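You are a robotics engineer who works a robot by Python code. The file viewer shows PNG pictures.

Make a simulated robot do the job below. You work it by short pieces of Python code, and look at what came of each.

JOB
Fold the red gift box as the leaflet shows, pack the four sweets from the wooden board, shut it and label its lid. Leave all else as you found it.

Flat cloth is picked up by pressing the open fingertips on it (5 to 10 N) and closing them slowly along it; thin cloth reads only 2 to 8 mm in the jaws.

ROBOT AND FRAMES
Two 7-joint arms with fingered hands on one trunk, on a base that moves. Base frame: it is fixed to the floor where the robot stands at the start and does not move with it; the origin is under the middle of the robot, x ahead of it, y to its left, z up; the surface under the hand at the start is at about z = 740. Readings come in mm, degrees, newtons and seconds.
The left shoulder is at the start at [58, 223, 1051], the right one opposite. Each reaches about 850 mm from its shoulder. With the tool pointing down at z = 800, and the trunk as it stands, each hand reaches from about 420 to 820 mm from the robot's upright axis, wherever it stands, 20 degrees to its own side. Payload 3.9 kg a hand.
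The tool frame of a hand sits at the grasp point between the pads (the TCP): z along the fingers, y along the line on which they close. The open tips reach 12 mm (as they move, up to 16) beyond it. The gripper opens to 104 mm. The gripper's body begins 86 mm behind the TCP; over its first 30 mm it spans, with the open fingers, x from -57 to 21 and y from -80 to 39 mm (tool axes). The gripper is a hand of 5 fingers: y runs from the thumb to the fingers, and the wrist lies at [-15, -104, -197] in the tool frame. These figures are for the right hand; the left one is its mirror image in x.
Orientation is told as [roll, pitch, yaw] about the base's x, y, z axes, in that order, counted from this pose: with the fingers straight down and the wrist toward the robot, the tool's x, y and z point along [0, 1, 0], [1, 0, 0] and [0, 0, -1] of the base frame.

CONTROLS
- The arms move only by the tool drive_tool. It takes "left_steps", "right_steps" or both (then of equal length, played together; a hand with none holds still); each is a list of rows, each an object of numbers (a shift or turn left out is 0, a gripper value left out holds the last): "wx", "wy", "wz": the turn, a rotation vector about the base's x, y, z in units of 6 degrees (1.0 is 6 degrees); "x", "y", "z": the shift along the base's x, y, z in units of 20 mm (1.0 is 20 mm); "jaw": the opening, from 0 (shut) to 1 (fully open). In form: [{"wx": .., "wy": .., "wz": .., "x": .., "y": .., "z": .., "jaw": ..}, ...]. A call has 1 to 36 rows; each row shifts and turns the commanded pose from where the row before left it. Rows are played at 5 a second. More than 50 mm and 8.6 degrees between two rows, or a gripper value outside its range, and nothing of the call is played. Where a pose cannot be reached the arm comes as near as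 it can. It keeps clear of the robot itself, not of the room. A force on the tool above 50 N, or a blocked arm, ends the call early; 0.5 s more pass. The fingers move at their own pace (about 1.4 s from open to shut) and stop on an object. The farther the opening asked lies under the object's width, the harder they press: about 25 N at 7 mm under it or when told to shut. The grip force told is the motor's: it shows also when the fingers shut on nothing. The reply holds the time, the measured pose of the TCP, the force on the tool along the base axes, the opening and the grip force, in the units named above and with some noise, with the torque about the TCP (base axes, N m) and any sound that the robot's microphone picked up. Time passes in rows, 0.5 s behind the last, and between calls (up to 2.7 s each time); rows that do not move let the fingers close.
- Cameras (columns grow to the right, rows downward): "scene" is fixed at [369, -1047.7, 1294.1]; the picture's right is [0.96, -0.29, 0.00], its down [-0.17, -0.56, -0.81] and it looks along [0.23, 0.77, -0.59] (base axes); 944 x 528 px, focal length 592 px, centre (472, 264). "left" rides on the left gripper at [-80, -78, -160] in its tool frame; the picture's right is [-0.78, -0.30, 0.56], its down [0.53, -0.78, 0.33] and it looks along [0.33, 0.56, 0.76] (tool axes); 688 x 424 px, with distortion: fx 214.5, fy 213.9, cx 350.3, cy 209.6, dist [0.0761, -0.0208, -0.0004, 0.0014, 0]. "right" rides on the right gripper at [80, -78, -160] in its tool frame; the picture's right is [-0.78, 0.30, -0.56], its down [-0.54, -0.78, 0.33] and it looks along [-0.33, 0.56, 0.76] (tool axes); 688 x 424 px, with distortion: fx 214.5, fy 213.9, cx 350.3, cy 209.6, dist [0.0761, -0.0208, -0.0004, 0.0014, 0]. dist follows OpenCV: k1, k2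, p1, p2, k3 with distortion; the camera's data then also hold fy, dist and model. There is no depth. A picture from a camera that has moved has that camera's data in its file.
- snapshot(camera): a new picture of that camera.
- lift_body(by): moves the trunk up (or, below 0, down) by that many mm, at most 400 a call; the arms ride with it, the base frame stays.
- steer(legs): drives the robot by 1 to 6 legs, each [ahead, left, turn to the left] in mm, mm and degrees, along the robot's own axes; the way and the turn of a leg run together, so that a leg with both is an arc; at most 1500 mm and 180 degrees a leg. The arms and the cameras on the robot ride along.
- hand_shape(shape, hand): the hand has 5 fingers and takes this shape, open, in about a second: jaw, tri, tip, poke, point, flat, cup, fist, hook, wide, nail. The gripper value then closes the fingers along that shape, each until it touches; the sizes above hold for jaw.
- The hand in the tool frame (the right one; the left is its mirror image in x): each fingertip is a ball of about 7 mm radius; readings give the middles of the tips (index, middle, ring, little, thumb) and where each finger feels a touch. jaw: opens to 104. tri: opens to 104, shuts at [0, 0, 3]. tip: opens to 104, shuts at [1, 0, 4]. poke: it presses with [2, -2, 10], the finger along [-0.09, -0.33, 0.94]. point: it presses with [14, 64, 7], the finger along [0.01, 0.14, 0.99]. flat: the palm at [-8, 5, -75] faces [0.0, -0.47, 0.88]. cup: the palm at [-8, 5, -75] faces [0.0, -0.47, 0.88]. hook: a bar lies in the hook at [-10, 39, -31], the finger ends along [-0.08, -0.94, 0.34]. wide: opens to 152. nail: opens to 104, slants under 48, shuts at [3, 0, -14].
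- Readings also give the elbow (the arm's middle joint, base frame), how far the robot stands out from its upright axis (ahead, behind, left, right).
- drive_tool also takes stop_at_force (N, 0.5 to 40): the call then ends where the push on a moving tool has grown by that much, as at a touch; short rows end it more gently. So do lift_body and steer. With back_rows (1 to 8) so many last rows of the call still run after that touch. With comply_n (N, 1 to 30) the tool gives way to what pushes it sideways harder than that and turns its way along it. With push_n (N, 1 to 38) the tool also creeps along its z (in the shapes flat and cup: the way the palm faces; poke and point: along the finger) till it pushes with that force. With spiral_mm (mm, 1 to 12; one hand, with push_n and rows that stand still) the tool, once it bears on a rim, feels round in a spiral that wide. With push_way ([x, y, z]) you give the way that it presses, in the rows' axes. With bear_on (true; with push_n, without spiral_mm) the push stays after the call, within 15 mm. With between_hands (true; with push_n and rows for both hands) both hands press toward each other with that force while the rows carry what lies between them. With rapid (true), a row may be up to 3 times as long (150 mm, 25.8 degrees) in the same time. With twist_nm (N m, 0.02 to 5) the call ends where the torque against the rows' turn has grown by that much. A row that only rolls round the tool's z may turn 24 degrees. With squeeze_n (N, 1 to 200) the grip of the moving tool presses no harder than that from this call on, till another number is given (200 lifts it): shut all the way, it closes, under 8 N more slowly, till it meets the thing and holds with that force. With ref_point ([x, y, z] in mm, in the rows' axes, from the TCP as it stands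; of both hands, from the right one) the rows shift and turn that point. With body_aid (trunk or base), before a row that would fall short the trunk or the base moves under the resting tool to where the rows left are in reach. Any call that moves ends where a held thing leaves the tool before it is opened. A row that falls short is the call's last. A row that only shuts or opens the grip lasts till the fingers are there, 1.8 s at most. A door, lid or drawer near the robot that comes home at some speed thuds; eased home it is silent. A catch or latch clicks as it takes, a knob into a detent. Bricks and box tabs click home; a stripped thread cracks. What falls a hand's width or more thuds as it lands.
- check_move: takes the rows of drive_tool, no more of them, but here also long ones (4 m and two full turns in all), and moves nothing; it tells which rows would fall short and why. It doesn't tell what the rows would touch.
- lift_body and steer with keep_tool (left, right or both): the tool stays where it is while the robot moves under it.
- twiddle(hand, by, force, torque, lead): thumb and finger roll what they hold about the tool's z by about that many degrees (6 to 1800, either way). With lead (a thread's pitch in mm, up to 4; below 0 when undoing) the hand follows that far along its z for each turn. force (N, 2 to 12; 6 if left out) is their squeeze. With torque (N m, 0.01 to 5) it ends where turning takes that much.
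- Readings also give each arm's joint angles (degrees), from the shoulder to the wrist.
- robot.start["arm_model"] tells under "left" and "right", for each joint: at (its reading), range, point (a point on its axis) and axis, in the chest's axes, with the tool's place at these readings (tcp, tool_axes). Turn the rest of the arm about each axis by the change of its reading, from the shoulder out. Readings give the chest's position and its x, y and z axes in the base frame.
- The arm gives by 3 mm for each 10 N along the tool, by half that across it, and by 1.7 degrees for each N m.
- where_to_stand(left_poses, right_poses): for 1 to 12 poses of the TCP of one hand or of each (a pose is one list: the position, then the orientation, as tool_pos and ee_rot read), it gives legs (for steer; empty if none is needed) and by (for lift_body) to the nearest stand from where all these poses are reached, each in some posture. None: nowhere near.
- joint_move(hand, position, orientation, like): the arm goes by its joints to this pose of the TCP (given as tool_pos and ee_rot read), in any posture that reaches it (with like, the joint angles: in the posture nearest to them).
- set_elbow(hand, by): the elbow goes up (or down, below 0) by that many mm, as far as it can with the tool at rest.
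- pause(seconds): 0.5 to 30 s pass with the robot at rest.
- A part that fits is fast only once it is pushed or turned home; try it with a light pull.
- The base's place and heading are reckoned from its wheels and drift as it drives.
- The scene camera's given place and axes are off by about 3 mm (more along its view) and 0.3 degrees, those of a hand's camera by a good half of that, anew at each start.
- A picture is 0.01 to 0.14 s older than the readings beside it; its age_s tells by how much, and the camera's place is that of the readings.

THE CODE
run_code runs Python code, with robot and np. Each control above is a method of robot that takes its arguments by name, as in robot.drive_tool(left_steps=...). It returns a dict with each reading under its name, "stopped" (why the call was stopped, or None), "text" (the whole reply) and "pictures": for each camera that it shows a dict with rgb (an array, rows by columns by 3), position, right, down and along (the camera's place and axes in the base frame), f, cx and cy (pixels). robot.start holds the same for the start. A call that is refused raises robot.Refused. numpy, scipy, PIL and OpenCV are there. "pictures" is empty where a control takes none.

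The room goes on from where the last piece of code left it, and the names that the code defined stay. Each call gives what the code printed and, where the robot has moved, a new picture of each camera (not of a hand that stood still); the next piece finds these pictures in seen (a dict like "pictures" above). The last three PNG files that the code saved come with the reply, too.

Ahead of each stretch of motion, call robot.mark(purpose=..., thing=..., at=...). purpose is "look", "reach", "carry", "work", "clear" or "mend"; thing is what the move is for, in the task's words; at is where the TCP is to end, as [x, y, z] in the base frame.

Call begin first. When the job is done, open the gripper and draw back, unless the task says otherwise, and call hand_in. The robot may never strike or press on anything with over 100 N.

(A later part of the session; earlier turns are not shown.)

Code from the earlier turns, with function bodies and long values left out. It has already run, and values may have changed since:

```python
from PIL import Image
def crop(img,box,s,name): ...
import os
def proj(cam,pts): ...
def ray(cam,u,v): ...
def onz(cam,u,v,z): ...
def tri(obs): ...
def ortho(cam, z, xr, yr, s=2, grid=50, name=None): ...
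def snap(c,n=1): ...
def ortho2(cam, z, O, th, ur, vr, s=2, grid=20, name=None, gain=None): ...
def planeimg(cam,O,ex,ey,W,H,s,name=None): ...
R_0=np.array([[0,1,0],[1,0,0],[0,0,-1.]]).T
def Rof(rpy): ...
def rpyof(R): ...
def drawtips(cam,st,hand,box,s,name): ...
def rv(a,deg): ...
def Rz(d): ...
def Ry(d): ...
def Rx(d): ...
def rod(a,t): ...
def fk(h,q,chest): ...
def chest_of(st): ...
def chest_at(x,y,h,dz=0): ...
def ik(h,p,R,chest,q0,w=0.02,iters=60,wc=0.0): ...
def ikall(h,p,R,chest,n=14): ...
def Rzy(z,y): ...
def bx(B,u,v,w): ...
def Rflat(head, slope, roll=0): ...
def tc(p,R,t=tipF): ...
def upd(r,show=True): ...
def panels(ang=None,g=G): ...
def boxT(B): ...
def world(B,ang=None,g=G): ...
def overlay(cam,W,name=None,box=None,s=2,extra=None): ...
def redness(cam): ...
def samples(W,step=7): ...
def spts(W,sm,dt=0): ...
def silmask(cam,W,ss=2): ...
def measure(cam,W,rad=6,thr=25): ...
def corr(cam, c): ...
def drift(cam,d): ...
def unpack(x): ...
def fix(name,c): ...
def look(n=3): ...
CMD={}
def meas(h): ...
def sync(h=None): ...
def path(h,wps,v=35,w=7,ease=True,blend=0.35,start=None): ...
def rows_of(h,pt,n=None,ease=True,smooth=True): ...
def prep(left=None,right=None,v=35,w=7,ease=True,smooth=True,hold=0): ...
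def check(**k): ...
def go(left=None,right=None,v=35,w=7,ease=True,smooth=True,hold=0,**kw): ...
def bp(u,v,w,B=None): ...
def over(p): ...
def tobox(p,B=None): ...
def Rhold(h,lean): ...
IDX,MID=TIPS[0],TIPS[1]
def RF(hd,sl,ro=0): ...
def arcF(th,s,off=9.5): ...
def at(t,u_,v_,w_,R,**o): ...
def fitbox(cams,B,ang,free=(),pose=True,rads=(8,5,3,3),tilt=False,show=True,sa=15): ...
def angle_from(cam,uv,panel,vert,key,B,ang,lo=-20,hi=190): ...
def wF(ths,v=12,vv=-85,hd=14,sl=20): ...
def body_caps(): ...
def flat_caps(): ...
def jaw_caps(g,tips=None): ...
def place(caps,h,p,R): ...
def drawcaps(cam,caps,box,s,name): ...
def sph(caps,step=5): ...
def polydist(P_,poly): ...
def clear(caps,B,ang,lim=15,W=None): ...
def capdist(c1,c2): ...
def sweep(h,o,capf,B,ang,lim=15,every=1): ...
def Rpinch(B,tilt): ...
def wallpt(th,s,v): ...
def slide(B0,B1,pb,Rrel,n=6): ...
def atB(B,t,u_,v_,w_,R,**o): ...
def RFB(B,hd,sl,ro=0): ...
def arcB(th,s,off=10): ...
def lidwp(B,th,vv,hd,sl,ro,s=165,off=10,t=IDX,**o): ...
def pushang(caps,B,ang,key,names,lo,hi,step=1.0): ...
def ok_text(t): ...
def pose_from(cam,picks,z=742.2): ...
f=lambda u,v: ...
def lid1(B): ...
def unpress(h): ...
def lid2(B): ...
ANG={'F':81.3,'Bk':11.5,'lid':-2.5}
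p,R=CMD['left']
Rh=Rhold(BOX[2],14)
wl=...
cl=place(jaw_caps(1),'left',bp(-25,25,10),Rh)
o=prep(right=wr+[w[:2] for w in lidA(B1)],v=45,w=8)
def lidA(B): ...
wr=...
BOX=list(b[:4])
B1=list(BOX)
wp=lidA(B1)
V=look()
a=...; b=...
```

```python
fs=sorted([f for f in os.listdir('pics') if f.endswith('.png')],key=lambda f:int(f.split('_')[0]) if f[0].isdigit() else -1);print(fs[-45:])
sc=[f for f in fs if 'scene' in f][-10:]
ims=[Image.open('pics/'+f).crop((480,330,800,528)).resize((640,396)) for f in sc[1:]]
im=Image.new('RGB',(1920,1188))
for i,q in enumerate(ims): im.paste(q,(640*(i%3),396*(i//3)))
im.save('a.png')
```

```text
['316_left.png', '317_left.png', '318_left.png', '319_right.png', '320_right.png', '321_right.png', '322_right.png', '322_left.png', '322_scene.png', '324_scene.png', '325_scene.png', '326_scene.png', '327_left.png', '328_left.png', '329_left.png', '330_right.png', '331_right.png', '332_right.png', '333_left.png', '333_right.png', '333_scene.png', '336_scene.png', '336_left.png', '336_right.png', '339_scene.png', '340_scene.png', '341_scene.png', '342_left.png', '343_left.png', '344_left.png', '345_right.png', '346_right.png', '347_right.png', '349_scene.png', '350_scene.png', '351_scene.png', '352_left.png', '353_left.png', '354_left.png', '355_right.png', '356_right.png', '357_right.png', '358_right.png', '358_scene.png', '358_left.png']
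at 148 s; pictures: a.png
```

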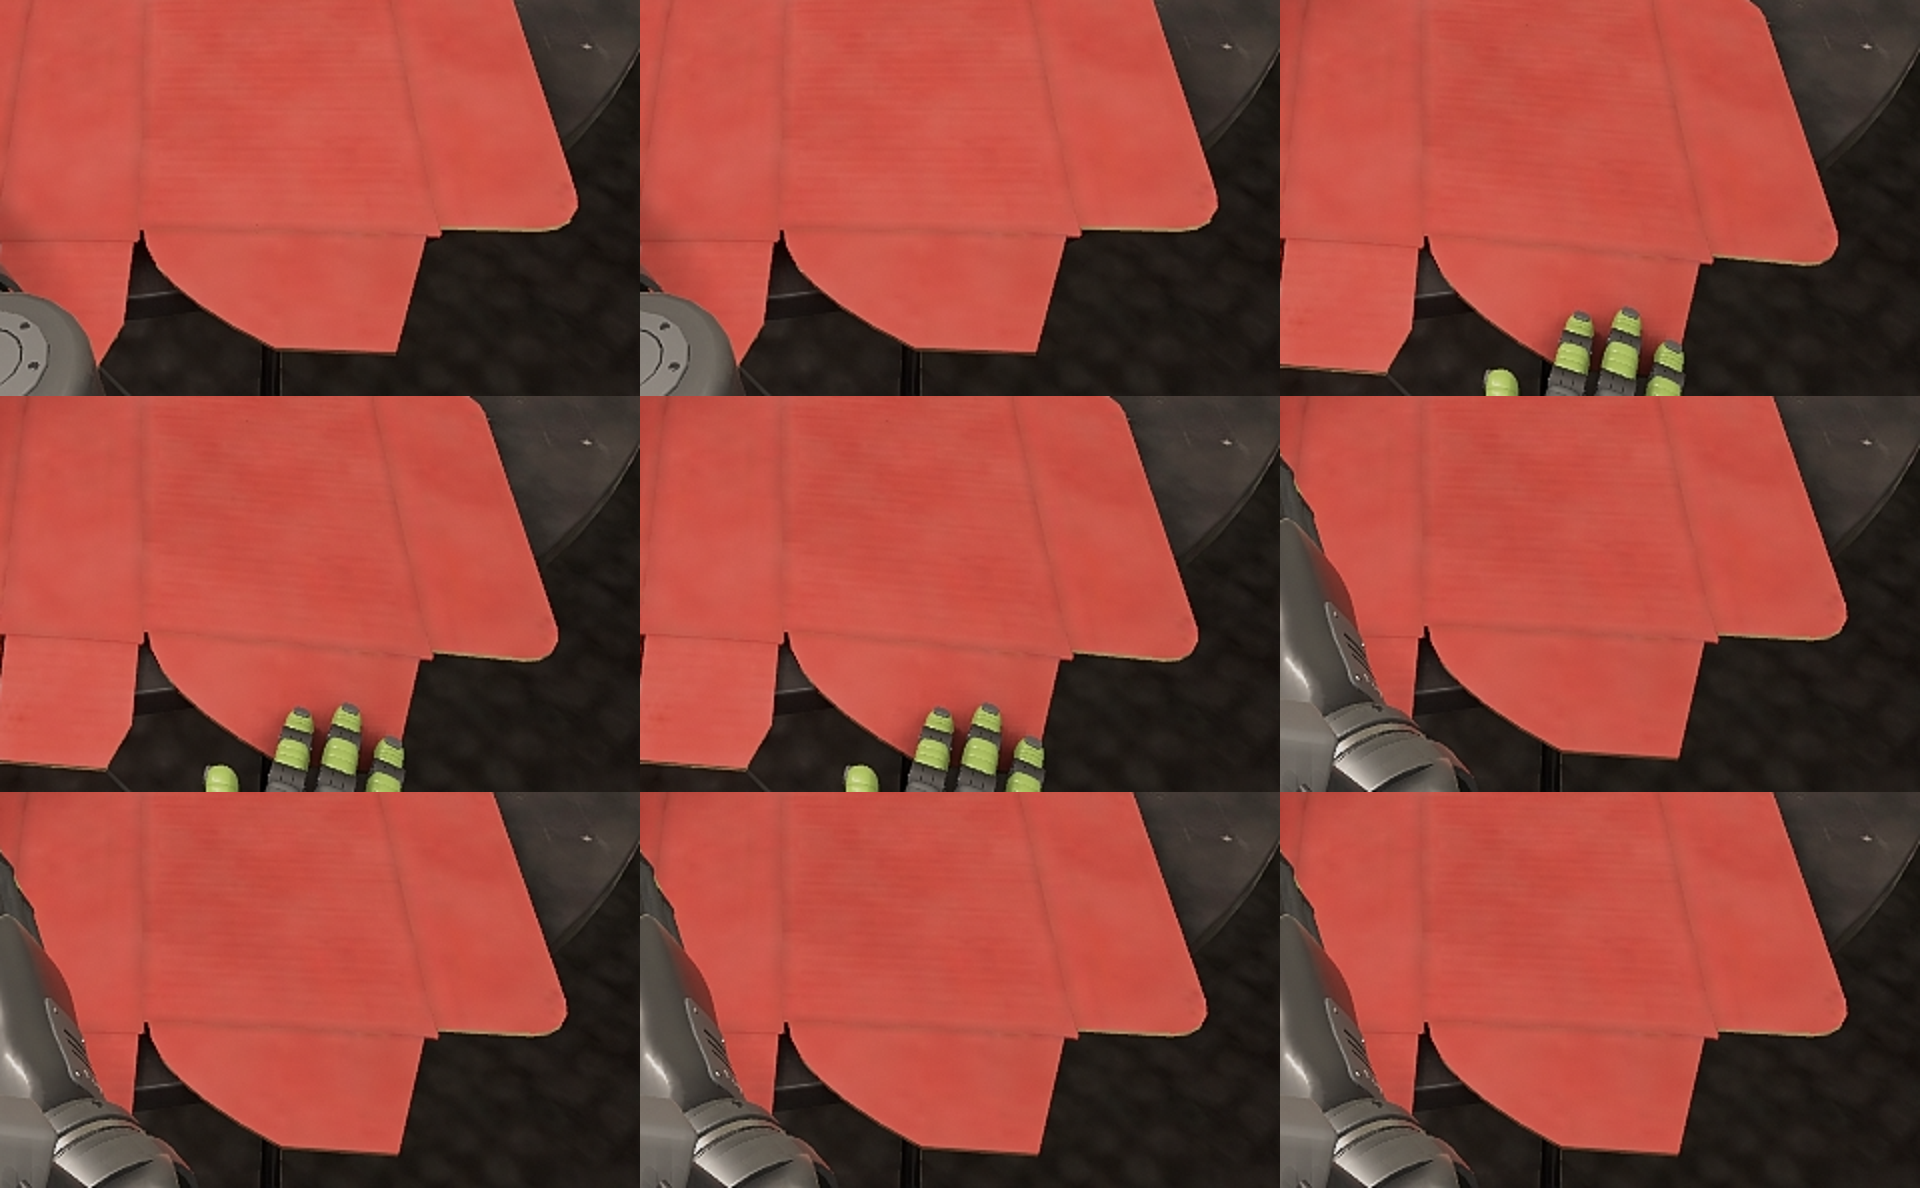

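```python
BOX=list(b[:4]);B1=list(BOX);ANG={'F':81.3,'Bk':7.4,'lid':-3.8}
wr=[atB(B1,IDX,120,-235,120,RFB(B1,88,-2,20),w=8),atB(B1,IDX,220,-250,15,RFB(B1,72,-3,0),w=8),atB(B1,IDX,228,-240,-20,RFB(B1,70,-3,0),v=20),atB(B1,IDX,241,-156,-16,RFB(B1,73,-3,0),v=18)]
o=check(right=wr);sweep('right',o,lambda g:flat_caps(),BOX,ANG,25,1)
robot.mark(purpose='mend',thing='lid of the red gift box',at=wr[-1][0].round().tolist())
r=go(right=wr)
```

```text
18 rows: every row is in reach
right fingertips at the last pose, as now bent (base frame): [[636.0, -748.0, 727.0], [660.0, -753.0, 728.0], [672.0, -775.0, 728.0], [671.0, -808.0, 722.0], [586.0, -764.0, 726.0]]
0 [13, -201, 122] {}
1 [23, -212, 115] {}
2 [38, -229, 103] {}
3 [54, -247, 90] {}
4 [71, -266, 78] {}
5 [88, -284, 65] {}
6 [106, -300, 50] {}
7 [127, -307, 29] {}
8 [150, -311, 6] {}
9 [173, -314, -18] {}
10 [195, -317, -41] {}
11 [209, -316, -62] {}
12 [215, -311, -79] {}
13 [218, -300, -88] {}
14 [221, -284, -89] {}
15 [224, -268, -88] {}
16 [228, -251, -88] {'dR': (21, 'I')}
17 [231, -236, -87] {'dR': (19, 'I')}
18 [233, -226, -86] {'dR': (18, 'M')}
t 152.0 stopped: None
  left [456.9, -474.8, 751.8] [13.8, -0.9, -114.3] F [0.0, 3.2, 9.4] M [-0.22, 0.09, 0.01] gap 103.1 0.0 q [95, 36, -103, 97, 115, -45, -73]
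  right [601.6, -806.1, 655.7] [-0.1, -31.3, 50.3] F [0.2, -0.1, 0.1] M [-0.02, -0.01, -0.03] gap 96.0 0.0 q [47, 44, -43, 56, 132, -47, -91]
  > left_touch: [[-7.5, 56.2, 8.8], [6.4, 61.9, 12.1], -, -, [-1.0, -60.2, 6.8]]
  > right joints allow a turn about the tool's z of: [40.0, -40.0]
   right rows 18 off [ 2.2  1.6 -1. ] 0.3
at 152 s; pictures: scene, right
```

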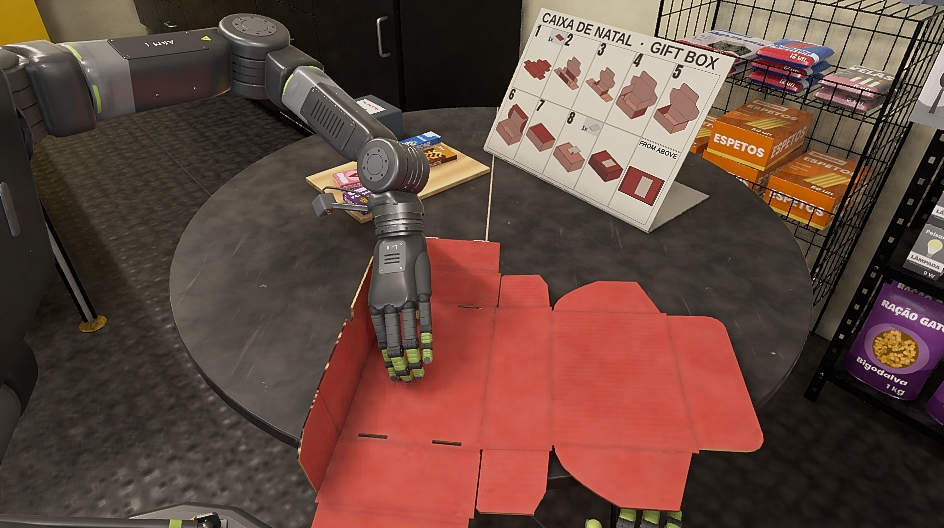

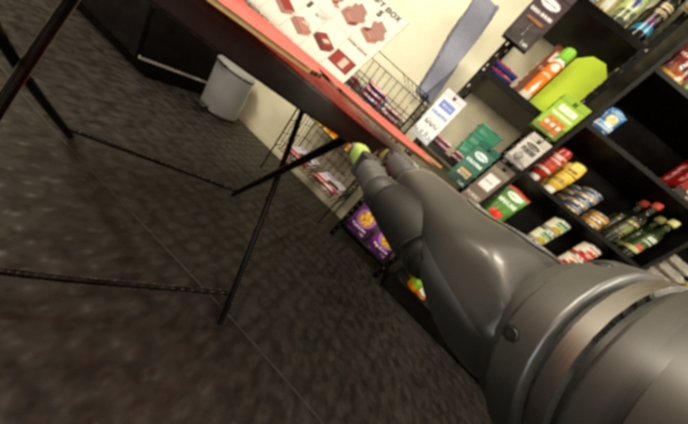

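```python
def lidA(B): return [lidwp(B,8,-154,76,-3,0,v=10,w=4),lidwp(B,24,-147,84,-3,5,v=12,w=4),lidwp(B,42,-146,90,-3,12,v=15,w=5),lidwp(B,60,-146,94,-2,22,v=15,w=5),lidwp(B,80,-144,98,-2,42,v=15,w=5),lidwp(B,93,-132,101,0,58,s=168,v=14,w=5),lidwp(B,104,-118,103,0,60,s=170,v=14)]
wp=lidA(B1)
robot.mark(purpose='work',thing='back wall of the red gift box',at=wp[-1][0].round().tolist())
r=go(right=wp[:5],hold=2)
V=look();b,a=fitbox(list(V.values()),BOX,{'F':81.3,'Bk':73,'lid':9,'dR':7},['Bk','lid','dR'],rads=(12,8,5,3))
overlay(V['scene'],world(b,a),'a.png');
```

```text
t 157.2 stopped: None
  left [456.5, -476.1, 752.0] [13.9, -1.2, -114.2] F [0.0, -1.6, 13.0] M [-0.34, 0.25, 0.03] gap 93.4 0.1 q [95, 36, -102, 97, 115, -45, -73]
  right [473.0, -747.8, 843.1] [46.6, -22.3, 55.0] F [1.3, -1.2, -0.4] M [0.14, 0.09, -0.12] gap 0.0 0.0 q [63, 53, -54, 70, 142, -82, -45]
  > left_mean force: [-0.71, -1.15, 13.08]
  > left_touch: [[-8.8, 60.9, 9.0], -, -, -, [-4.3, -63.0, 8.1]]
  > right_mean force: [1.17, -0.9, 0.13]
  > right_touch: [[17.1, 97.7, -24.0], -, -, -, -]
  > right joints allow a turn about the tool's z of: [190.0, -40.0]
   right rows 23 off [ 1.1 -0.6  0.7] 0.4
fit [ 472.4 -511.8  -22.6  742.2    0.     0. ] {'Bk': 74.9, 'lid': 5.7, 'dR': 7.2} n [191, 176, 150] res 0.68
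a.png box (268, 92, 582, 528) scale 2.523
at 159 s; pictures: scene, right, left, a.png
```

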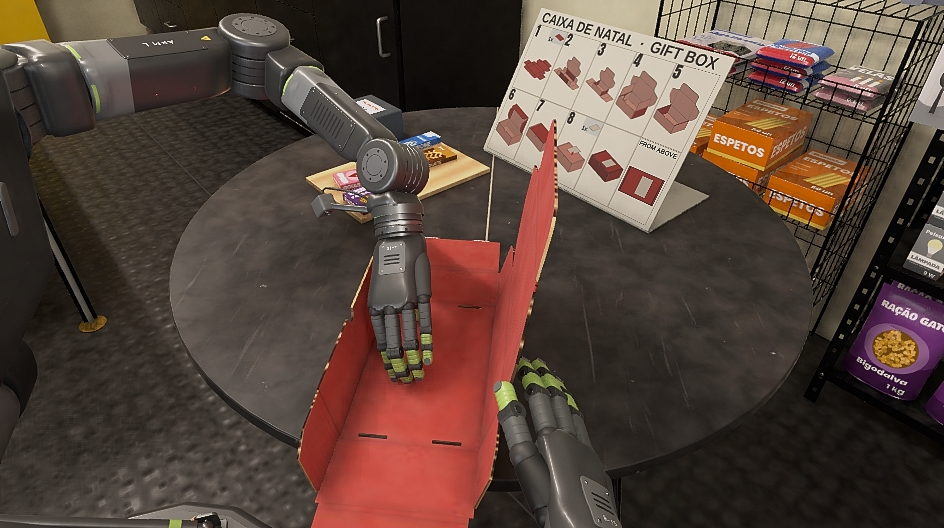

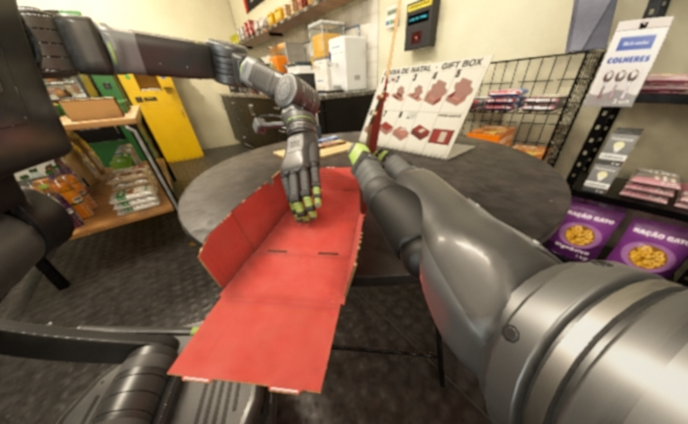

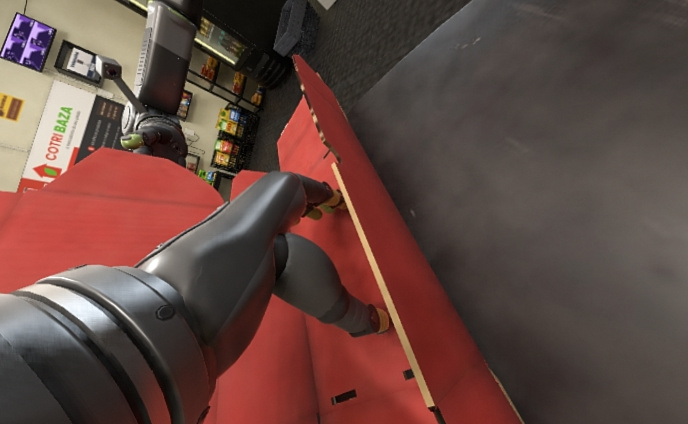

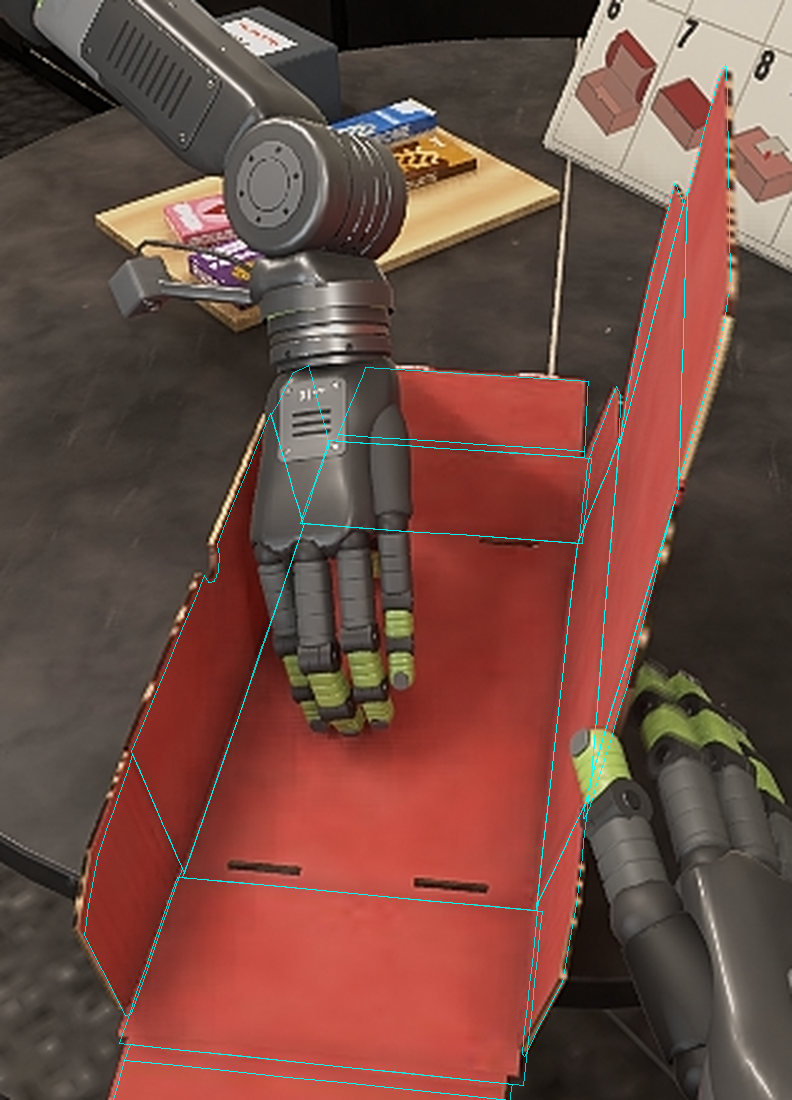

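```python
BOX=list(b[:4]);B1=list(BOX)
def simlid(wps,ang,skip=()):
    for wp in wps:
        cp=place(flat_caps(),'right',wp[0],wp[1]);pa=pushang([c for c in cp if c[0] not in skip],B1,ang,'Bk',['Bk','lid','dR','eBR','tuck'],-15,150)
        print(pa,clear([c for c in cp if c[0] in('T','Tb','cam','flange','wrist','heel')],B1,{**ang,'Bk':pa[0]},20))
w2=[lidwp(B1,92,-146,100,-1,55,v=14,w=5),lidwp(B1,104,-144,101,0,62,s=166,v=14)]
simlid(w2,{'F':81,'lid':6,'dR':7},('T','Tb'))
w3=[lidwp(B1,88,-146,99,-1,50,v=18,w=6),lidwp(B1,70,-146,96,-2,32,v=18,w=6),lidwp(B1,50,-146,92,-2,20,v=18,w=6),lidwp(B1,30,-146,88,-3,15,v=18,w=6)]
o=check(right=w2+w3)
robot.mark(purpose='work',thing='back wall of the red gift box',at=w2[-1][0].round().tolist())
r=go(right=w2,hold=2)
V=look();b,a=fitbox(list(V.values()),BOX,{'F':81.3,'Bk':99,'lid':7,'dR':7},['Bk','lid','dR'],rads=(12,8,5,3))
overlay(V['scene'],world(b,a),'a.png');
```

```text
(np.float64(87.0), 'dR', 'I', [83, -146, 164]) {'dR': (4, 'T')}
(np.float64(99.0), 'dR', 'I', [48, -144, 162]) {'dR': (8, 'T')}
21 rows: every row is in reach
right fingertips at the last pose, as now bent (base frame): [[627.0, -734.0, 816.0], [652.0, -732.0, 810.0], [668.0, -749.0, 805.0], [675.0, -781.0, 794.0], [584.0, -764.0, 822.0]]
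t 163.6 stopped: None
  left [456.4, -476.5, 752.5] [13.9, -1.1, -114.2] F [-0.3, -2.4, 13.2] M [-0.28, 0.19, 0.06] gap 91.9 0.1 q [95, 36, -102, 97, 115, -45, -72]
  right [396.6, -725.1, 863.2] [64.9, -12.7, 53.0] F [1.6, 0.2, 0.9] M [0.03, 0.02, -0.13] gap 95.9 0.0 q [59, 60, -57, 84, 150, -80, -29]
  > left_mean force: [-0.6, -2.16, 12.34]
  > left_touch: [[-9.9, 59.3, 9.1], -, -, -, [-3.8, -63.0, 7.9]]
  > right_mean force: [1.21, -0.77, 0.62]
  > right_touch: [[14.3, 94.7, -19.9], -, -, -, -]
  > right joints allow a turn about the tool's z of: [180.0, -60.0]
   right rows 9 off [ 1.6 -1.5 -0.1] 0.2
fit [ 472.2 -511.6  -22.9  742.2    0.     0. ] {'Bk': 98.2, 'lid': 5.5, 'dR': 2.5} n [171, 194, 195] res 0.64
a.png box (267, 89, 527, 528) scale 2.506
at 165 s; pictures: scene, right, a.png
```

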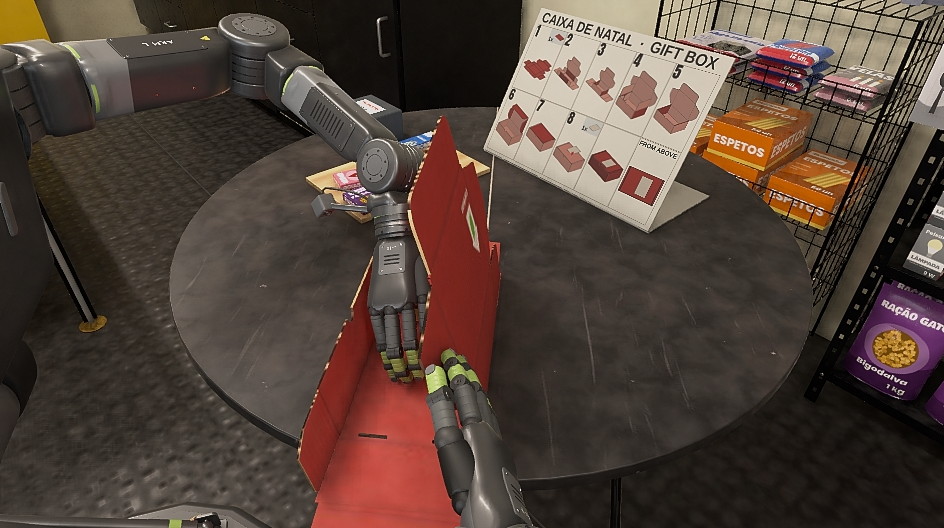

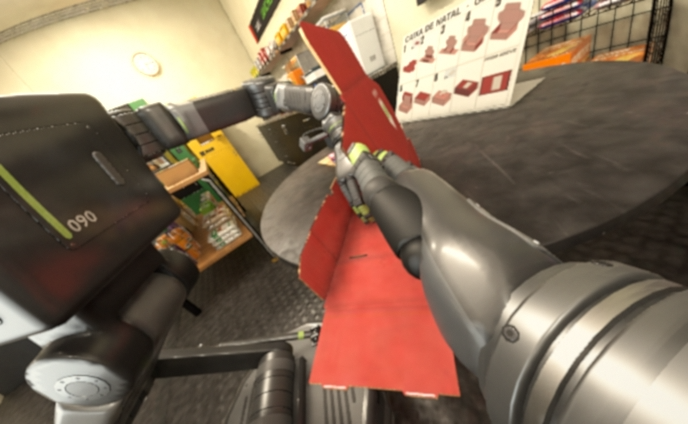

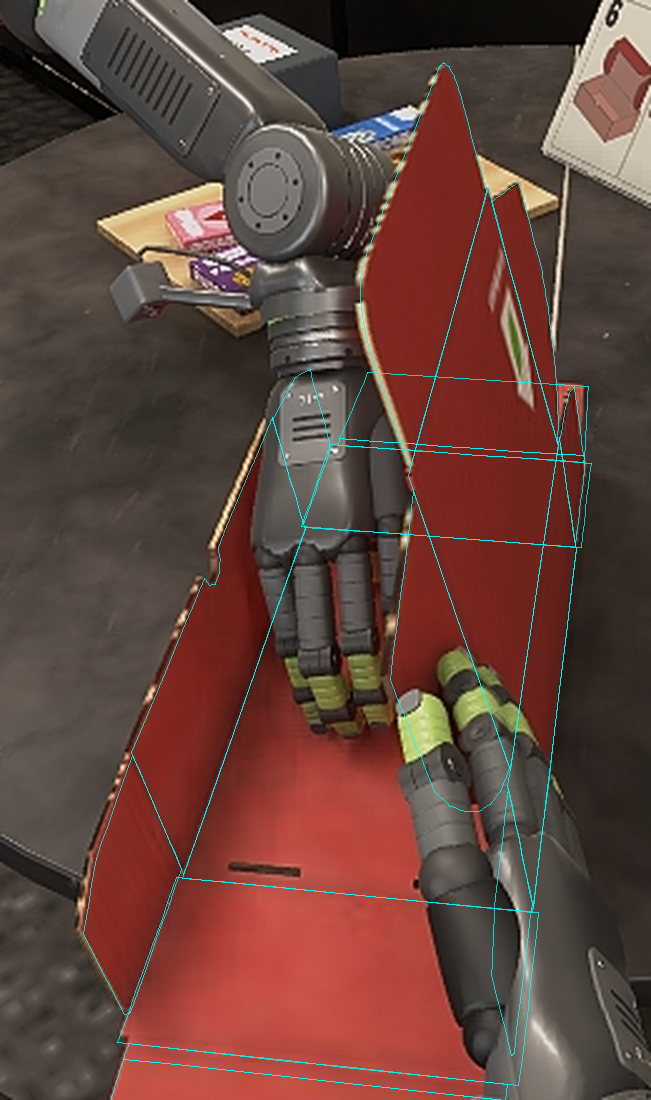

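```python
robot.mark(purpose='work',thing='back wall of the red gift box',at=w3[-1][0].round().tolist())
r=go(right=w3,hold=2)
V=look();b,a=fitbox(list(V.values()),BOX,{'F':81.3,'Bk':40,'lid':-2},['Bk','lid','dR'],rads=(12,8,5,3))
overlay(V['scene'],world(b,a),'a.png');
```

```text
t 168.9 stopped: None
  left [456.7, -476.1, 752.5] [13.9, -1.0, -114.4] F [0.1, -2.0, 13.1] M [-0.32, 0.18, 0.05] gap 90.3 0.0 q [95, 36, -102, 98, 115, -45, -72]
  right [593.7, -796.2, 744.2] [17.2, -30.2, 57.3] F [0.2, 0.3, 0.3] M [-0.03, 0.01, 0.01] gap 0.2 0.0 q [65, 40, -49, 40, 131, -76, -79]
  > left_mean force: [-0.41, -2.46, 11.88]
  > left_touch: [[-9.9, 59.3, 9.9], -, -, -, [-5.3, -63.4, 8.2]]
  > right_mean force: [0.39, 0.26, 0.02]
  > right joints allow a turn about the tool's z of: [190.0, -10.0]
   right rows 17 off [ 1.8 -2.3 -0.4] 0.3
fit [ 471.5 -509.   -22.7  742.2    0.     0. ] {'Bk': 39.8, 'lid': -0.1, 'dR': 1.3} n [220, 166, 223] res 0.45
a.png box (267, 183, 765, 528) scale 2.811
at 171 s; pictures: scene, right, a.png
```

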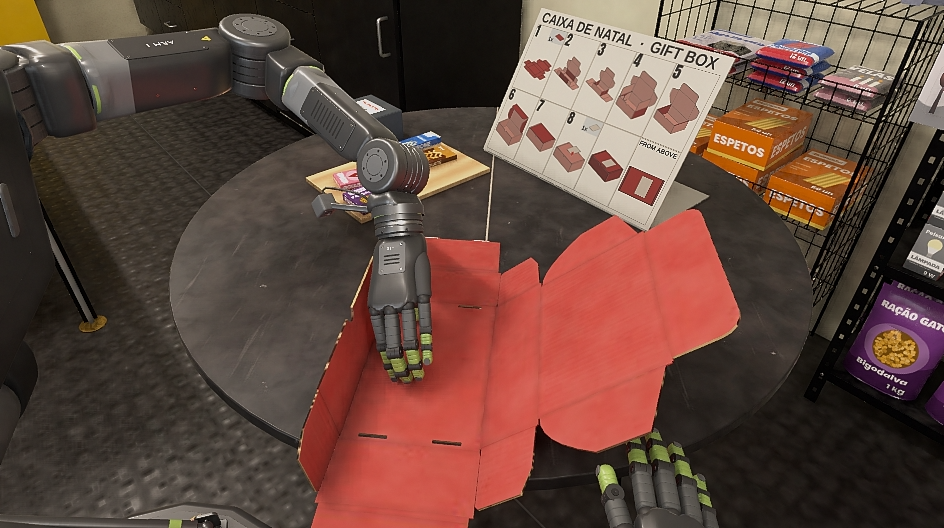

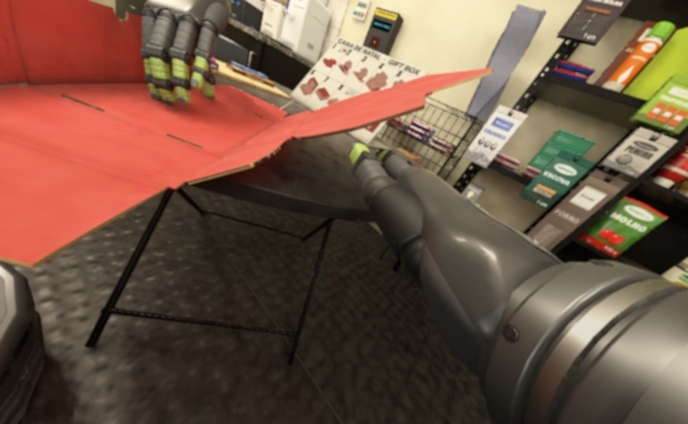

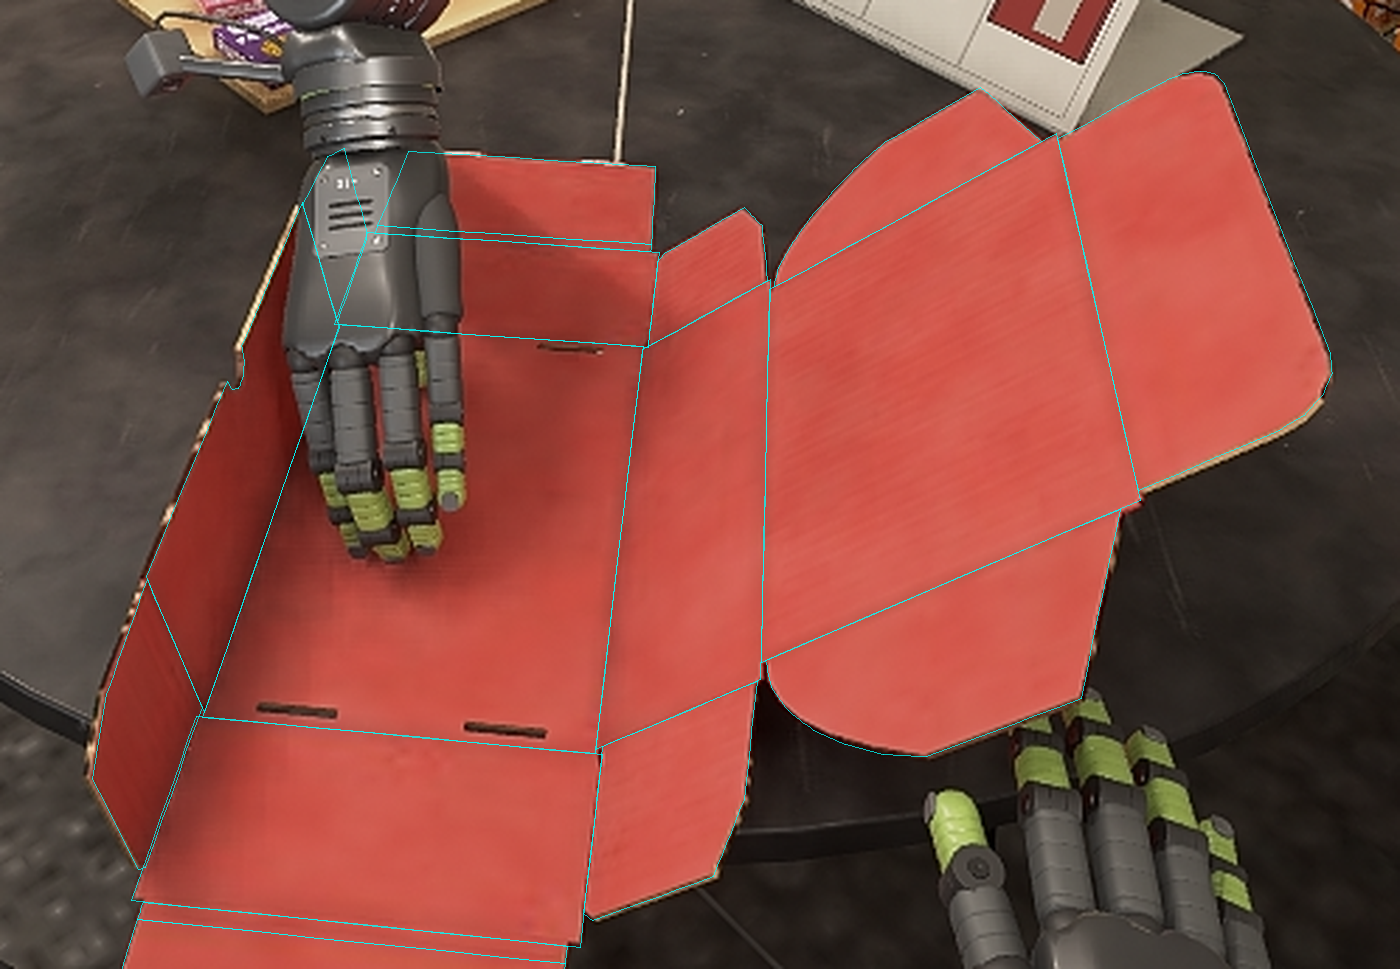

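```python
BOX=list(b[:4]);B1=list(BOX);ANG={'F':81.3,'Bk':39.8}
def lidtouch(th,vv,hd,sl,ro,s=168,gap=0,lid=5,**o):
    W=world(B1,{'F':81,'Bk':th,'lid':lid});W={k:W[k] for k in('Bk','lid','dR','eBR','tuck')}
    for off in np.arange(70,-25,-1.):
        wp=lidwp(B1,th,vv,hd,sl,ro,s=s,off=off,**o);P_,Rr,N=sph(place(flat_caps(),'right',wp[0],wp[1]))
        ds={k:polydist(P_,p)-Rr-1.3 for k,p in W.items()};k=min(ds,key=lambda k:ds[k].min())
        if ds[k].min()<=gap:
            j=ds[k].argmin();print(th,'off',off,k,N[j],tobox(P_[j]).round(),clear(place(flat_caps(),'right',wp[0],wp[1]),B1,{'F':81,'Bk':th,'lid':lid},12));return wp
ins=[lidtouch(40,-85,88,-5,15,s=160,gap=8,lid=0,v=18)]
ph2=[lidtouch(55,-80,92,-4,25,s=162,lid=2,v=16,w=5),lidtouch(75,-75,97,-2,40,s=165,lid=3,v=16,w=5),lidtouch(95,-65,102,0,58,v=16,w=5),lidtouch(110,-55,104,2,58,v=14),lidtouch(124,-50,104,4,48,v=12),lidtouch(135,-50,104,5,40,v=9)]
o=check(right=ins+ph2)
o=check(right=ins);sweep('right',o,lambda g:flat_caps(),BOX,ANG,25,1)
unpress('left');p,R=CMD['left'];Rs=Rz(BOX[2]-25)@R_0@Rx(-2)
wl=[(p+[0,0,35],R,dict(v=25)),(bp(-8,140,45),Rz(-32)@Rs,dict(w=8)),(bp(0,249,35),Rs,dict(w=8)),(bp(0,249,13),Rs,dict(v=12))]
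o=check(left=wl);sweep('left',o,jaw_caps,BOX,ANG,15,2)
```

```text
40 off 39.0 dR T [ 198. -130.   76.] {'dR': (7, 'T')}
55 off 32.0 dR T [ 175. -127.  123.] {'lid': (7, 'T'), 'dR': (0, 'T')}
75 off 23.0 dR T [ 129. -123.  169.] {'lid': (4, 'T'), 'dR': (-1, 'T')}
95 off 2.0 lid T [  62. -112.  190.] {'lid': (-1, 'T'), 'dR': (-1, 'T')}
110 off 2.0 lid M [ 32. -41. 137.] {'lid': (0, 'M'), 'dR': (10, 'T')}
124 off 4.0 lid M [  0. -36. 122.] {'lid': (0, 'M')}
135 off 5.0 lid M [-22. -35. 105.] {'lid': (0, 'M')}
28 rows: every row is in reach
right fingertips at the last pose, as now bent (base frame): [[421.0, -541.0, 865.0], [438.0, -534.0, 849.0], [455.0, -547.0, 835.0], [464.0, -576.0, 821.0], [393.0, -581.0, 887.0]]
5 rows: every row is in reach
right fingertips at the last pose, as now bent (base frame): [[650.0, -674.0, 816.0], [673.0, -673.0, 810.0], [690.0, -690.0, 804.0], [697.0, -722.0, 793.0], [606.0, -705.0, 819.0]]
0 [221, -216, 2] {'dR': (10, 'T')}
1 [221, -207, 1] {'dR': (7, 'T')}
2 [220, -192, 0] {'dR': (7, 'T')}
3 [219, -176, 0] {'dR': (7, 'T')}
4 [219, -161, -1] {'lid': (21, 'T'), 'dR': (7, 'T')}
5 [218, -151, -2] {'lid': (14, 'T'), 'dR': (7, 'T')}
13 rows: every row is in reach
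left fingertips at the last pose, as now bent (base frame): [[599.0, -322.0, 756.0], [615.0, -315.0, 757.0], [627.0, -304.0, 760.0], [636.0, -290.0, 779.0], [528.0, -236.0, 757.0]]
0 [-26, 25, 1] {'floor': (-9, 'T'), 'table': (-9, 'T')}
2 [-25, 31, 32] {}
4 [-18, 76, 40] {}
6 [-10, 125, 43] {}
8 [-5, 178, 42] {}
10 [-1, 230, 36] {}
12 [0, 249, 20] {'sL': (12, 'I'), 'iL': (7, 'T'), 'table': (10, 'T')}
13 [0, 249, 13] {'oL': (10, 'I'), 'sL': (6, 'I'), 'iL': (-1, 'T'), 'table': (2, 'T')}
at 173 s; pictures: scene
```

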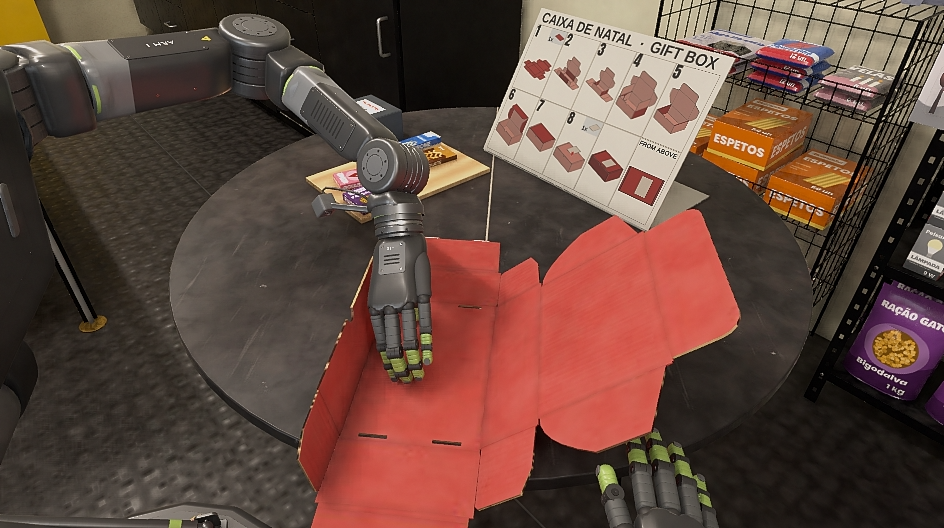

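```python
ins=[lidtouch(40,-85,88,-5,15,s=158,gap=12,lid=0,v=18)]
robot.mark(purpose='reach',thing='lid of the red gift box',at=ins[-1][0].round().tolist())
r=go(left=wl,right=ins)
robot.mark(purpose='work',thing='left side panel of the red gift box',at=bp(0,249,10).round().tolist())
r=upd(robot.drive_tool(left_steps=[{'x':0}]*5,push_n=14,push_way=[0,0,-1],bear_on=True));sync('left')
V=look();b,a=fitbox(list(V.values()),BOX,ANG,['Bk','lid'],rads=(10,6,3))
overlay(V['scene'],world(b,a),'a.png');
```

```text
40 off 43.0 dR T [ 199. -130.   72.] {'dR': (11, 'T')}
t 176.6 stopped: None
  left [565.6, -278.9, 759.3] [-0.3, -1.2, -47.9] F [0.1, -0.4, 0.3] M [-0.01, -0.04, 0.0] gap 102.8 0.1 q [104, 53, -113, 88, 108, -34, -23]
  right [617.2, -732.9, 736.0] [17.7, -32.0, 57.0] F [0.7, 0.6, -0.3] M [-0.01, -0.02, 0.01] gap 0.2 0.0 q [66, 33, -51, 38, 132, -71, -79]
  > left joints allow a turn about the tool's z of: [110.0, 0.0]
  > right joints allow a turn about the tool's z of: [50.0, -10.0]
   left rows 13 off [-1.8  0.4  3.3] 0.9
   right rows 13 off [ 1.5  0.2 -1. ] 0.1
t 178.2 stopped: None
  left [566.8, -279.2, 752.3] [0.0, -2.1, -47.9] F [-4.0, 1.7, 16.7] M [-0.24, -0.34, 0.0] gap 99.0 0.1 q [102, 52, -112, 87, 108, -32, -24]
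  right [617.9, -732.7, 736.1] [17.7, -32.0, 57.0] F [-0.5, -0.6, -0.1] M [0.01, 0.02, 0.0] gap 0.2 0.1 q [66, 33, -51, 37, 132, -72, -80]
  > left_mean force: [-2.09, 0.93, 10.5]
  > left_touch: [-, [10.3, 59.8, 10.6], -, -, [-0.5, -61.2, 7.3]]
  > right_mean force: [0.1, -0.01, 0.03]
  > left joints allow a turn about the tool's z of: [100.0, 0.0]
fit [ 470.9 -509.   -22.6  742.2    0.     0. ] {'Bk': 40.3, 'lid': -0.9} n [249, 77, 226] res 0.57
a.png box (266, 183, 765, 528) scale 2.806
at 178 s; pictures: scene, right, left, a.png
```

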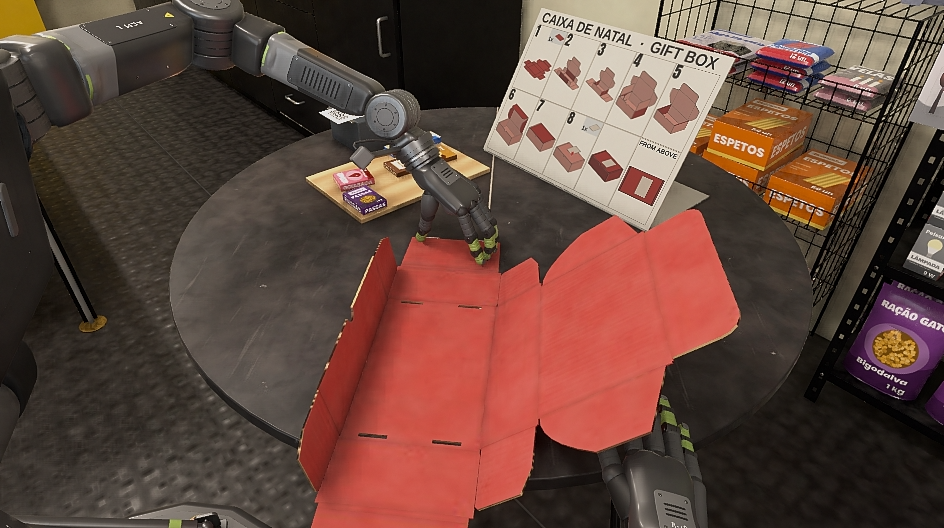

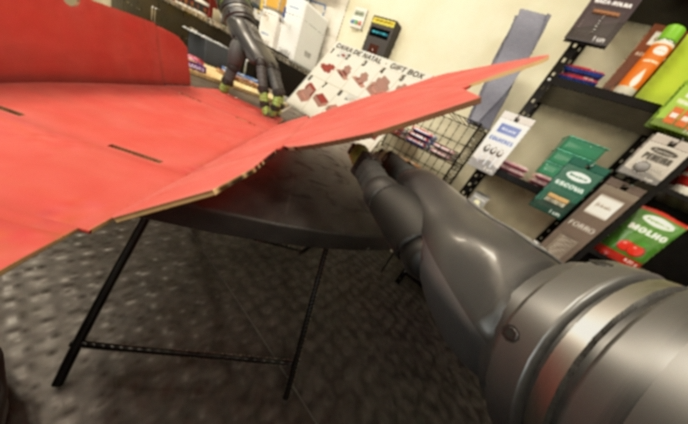

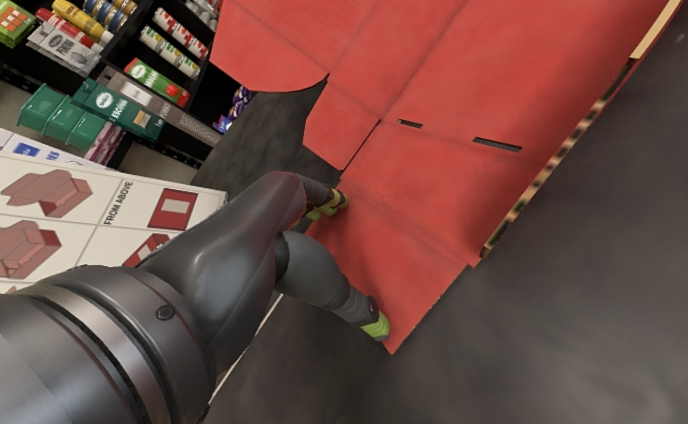

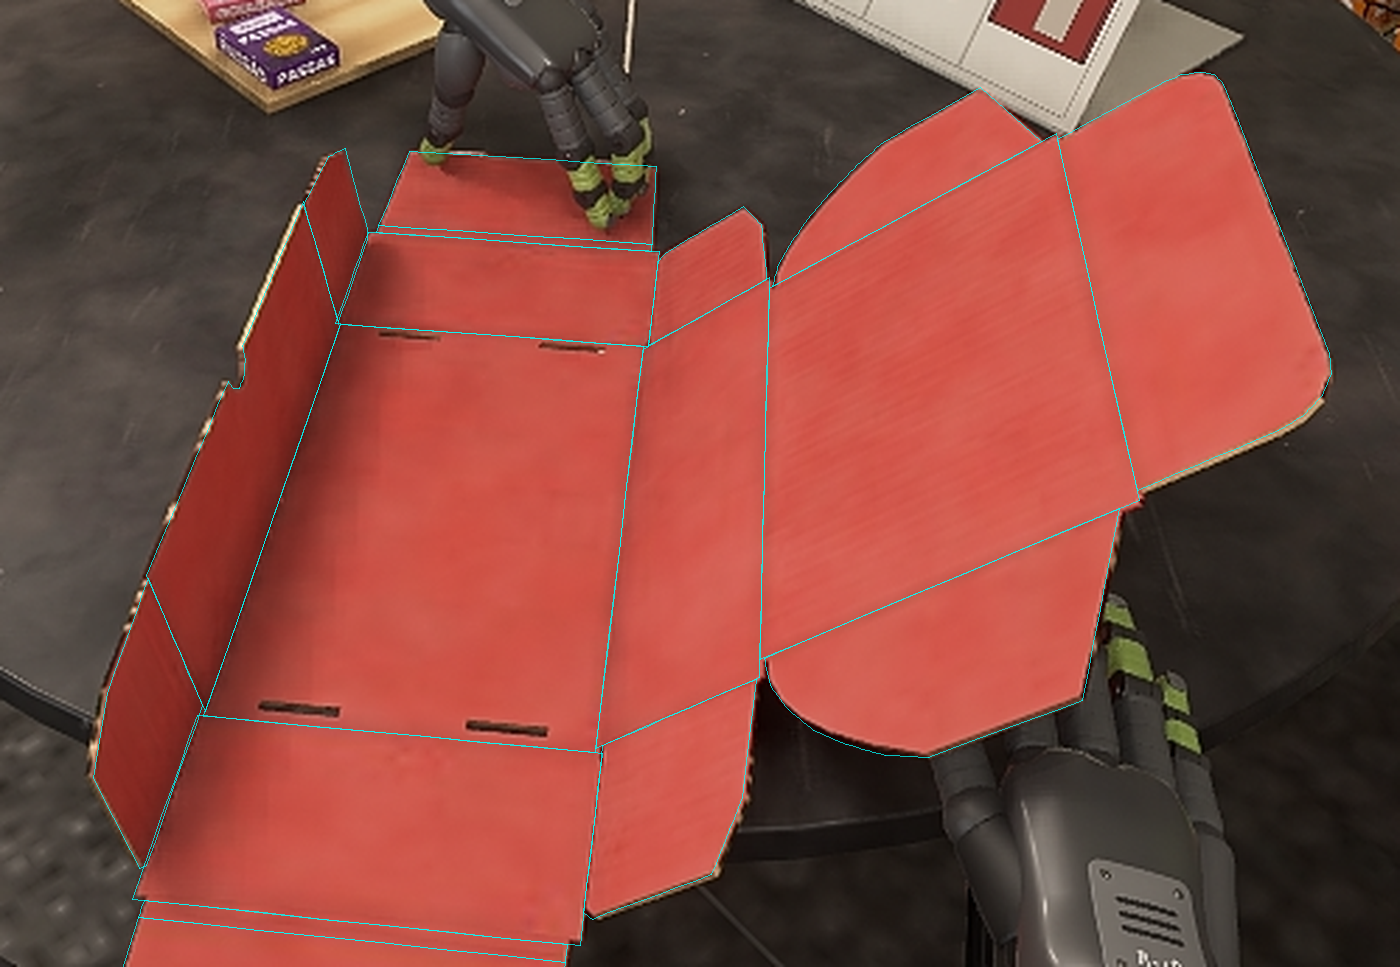

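```python
robot.mark(purpose='work',thing='back wall of the red gift box',at=ph2[-1][0].round().tolist())
r=go(right=ph2,hold=2)
V=look();b,a=fitbox(list(V.values()),BOX,{'F':81.3,'Bk':133,'lid':6},['Bk','lid'],rads=(12,8,5,3))
overlay(V['scene'],world(b,a),'a.png');overlay(V['right'],world(b,a),'b.png',box=(100,50,600,424),s=2.8);
```

```text
t 184.9 stopped: None
  left [566.7, -279.3, 752.4] [0.0, -1.8, -47.8] F [-0.4, 0.8, 13.3] M [0.01, -0.06, -0.13] gap 101.1 0.0 q [102, 52, -113, 88, 108, -32, -24]
  right [376.3, -613.0, 811.0] [41.7, -16.6, 62.9] F [1.0, -0.1, 0.7] M [0.13, -0.02, -0.05] gap 96.2 0.0 q [59, 54, -61, 103, 129, -59, -31]
  > left_mean force: [-1.55, 1.07, 13.94]
  > left_touch: [-, [10.3, 62.8, 11.0], -, -, [0.5, -60.5, 6.3]]
  > right_mean force: [0.5, 0.01, 0.64]
  > right_touch: [-, [-9.1, 104.7, -14.5], -, -, -]
  > right joints allow a turn about the tool's z of: [220.0, -140.0]
   right rows 27 off [ 2.8 -0.5 -0.9] 0.3
fit [ 472.3 -509.1  -23.2  742.2    0.     0. ] {'Bk': 133.3, 'lid': 5.1} n [173, 40, 137] res 0.37
a.png box (228, 152, 528, 528) scale 2.926
b.png box (100, 50, 600, 424) scale 2.8
at 185 s; pictures: scene, right, a.png, b.png
```

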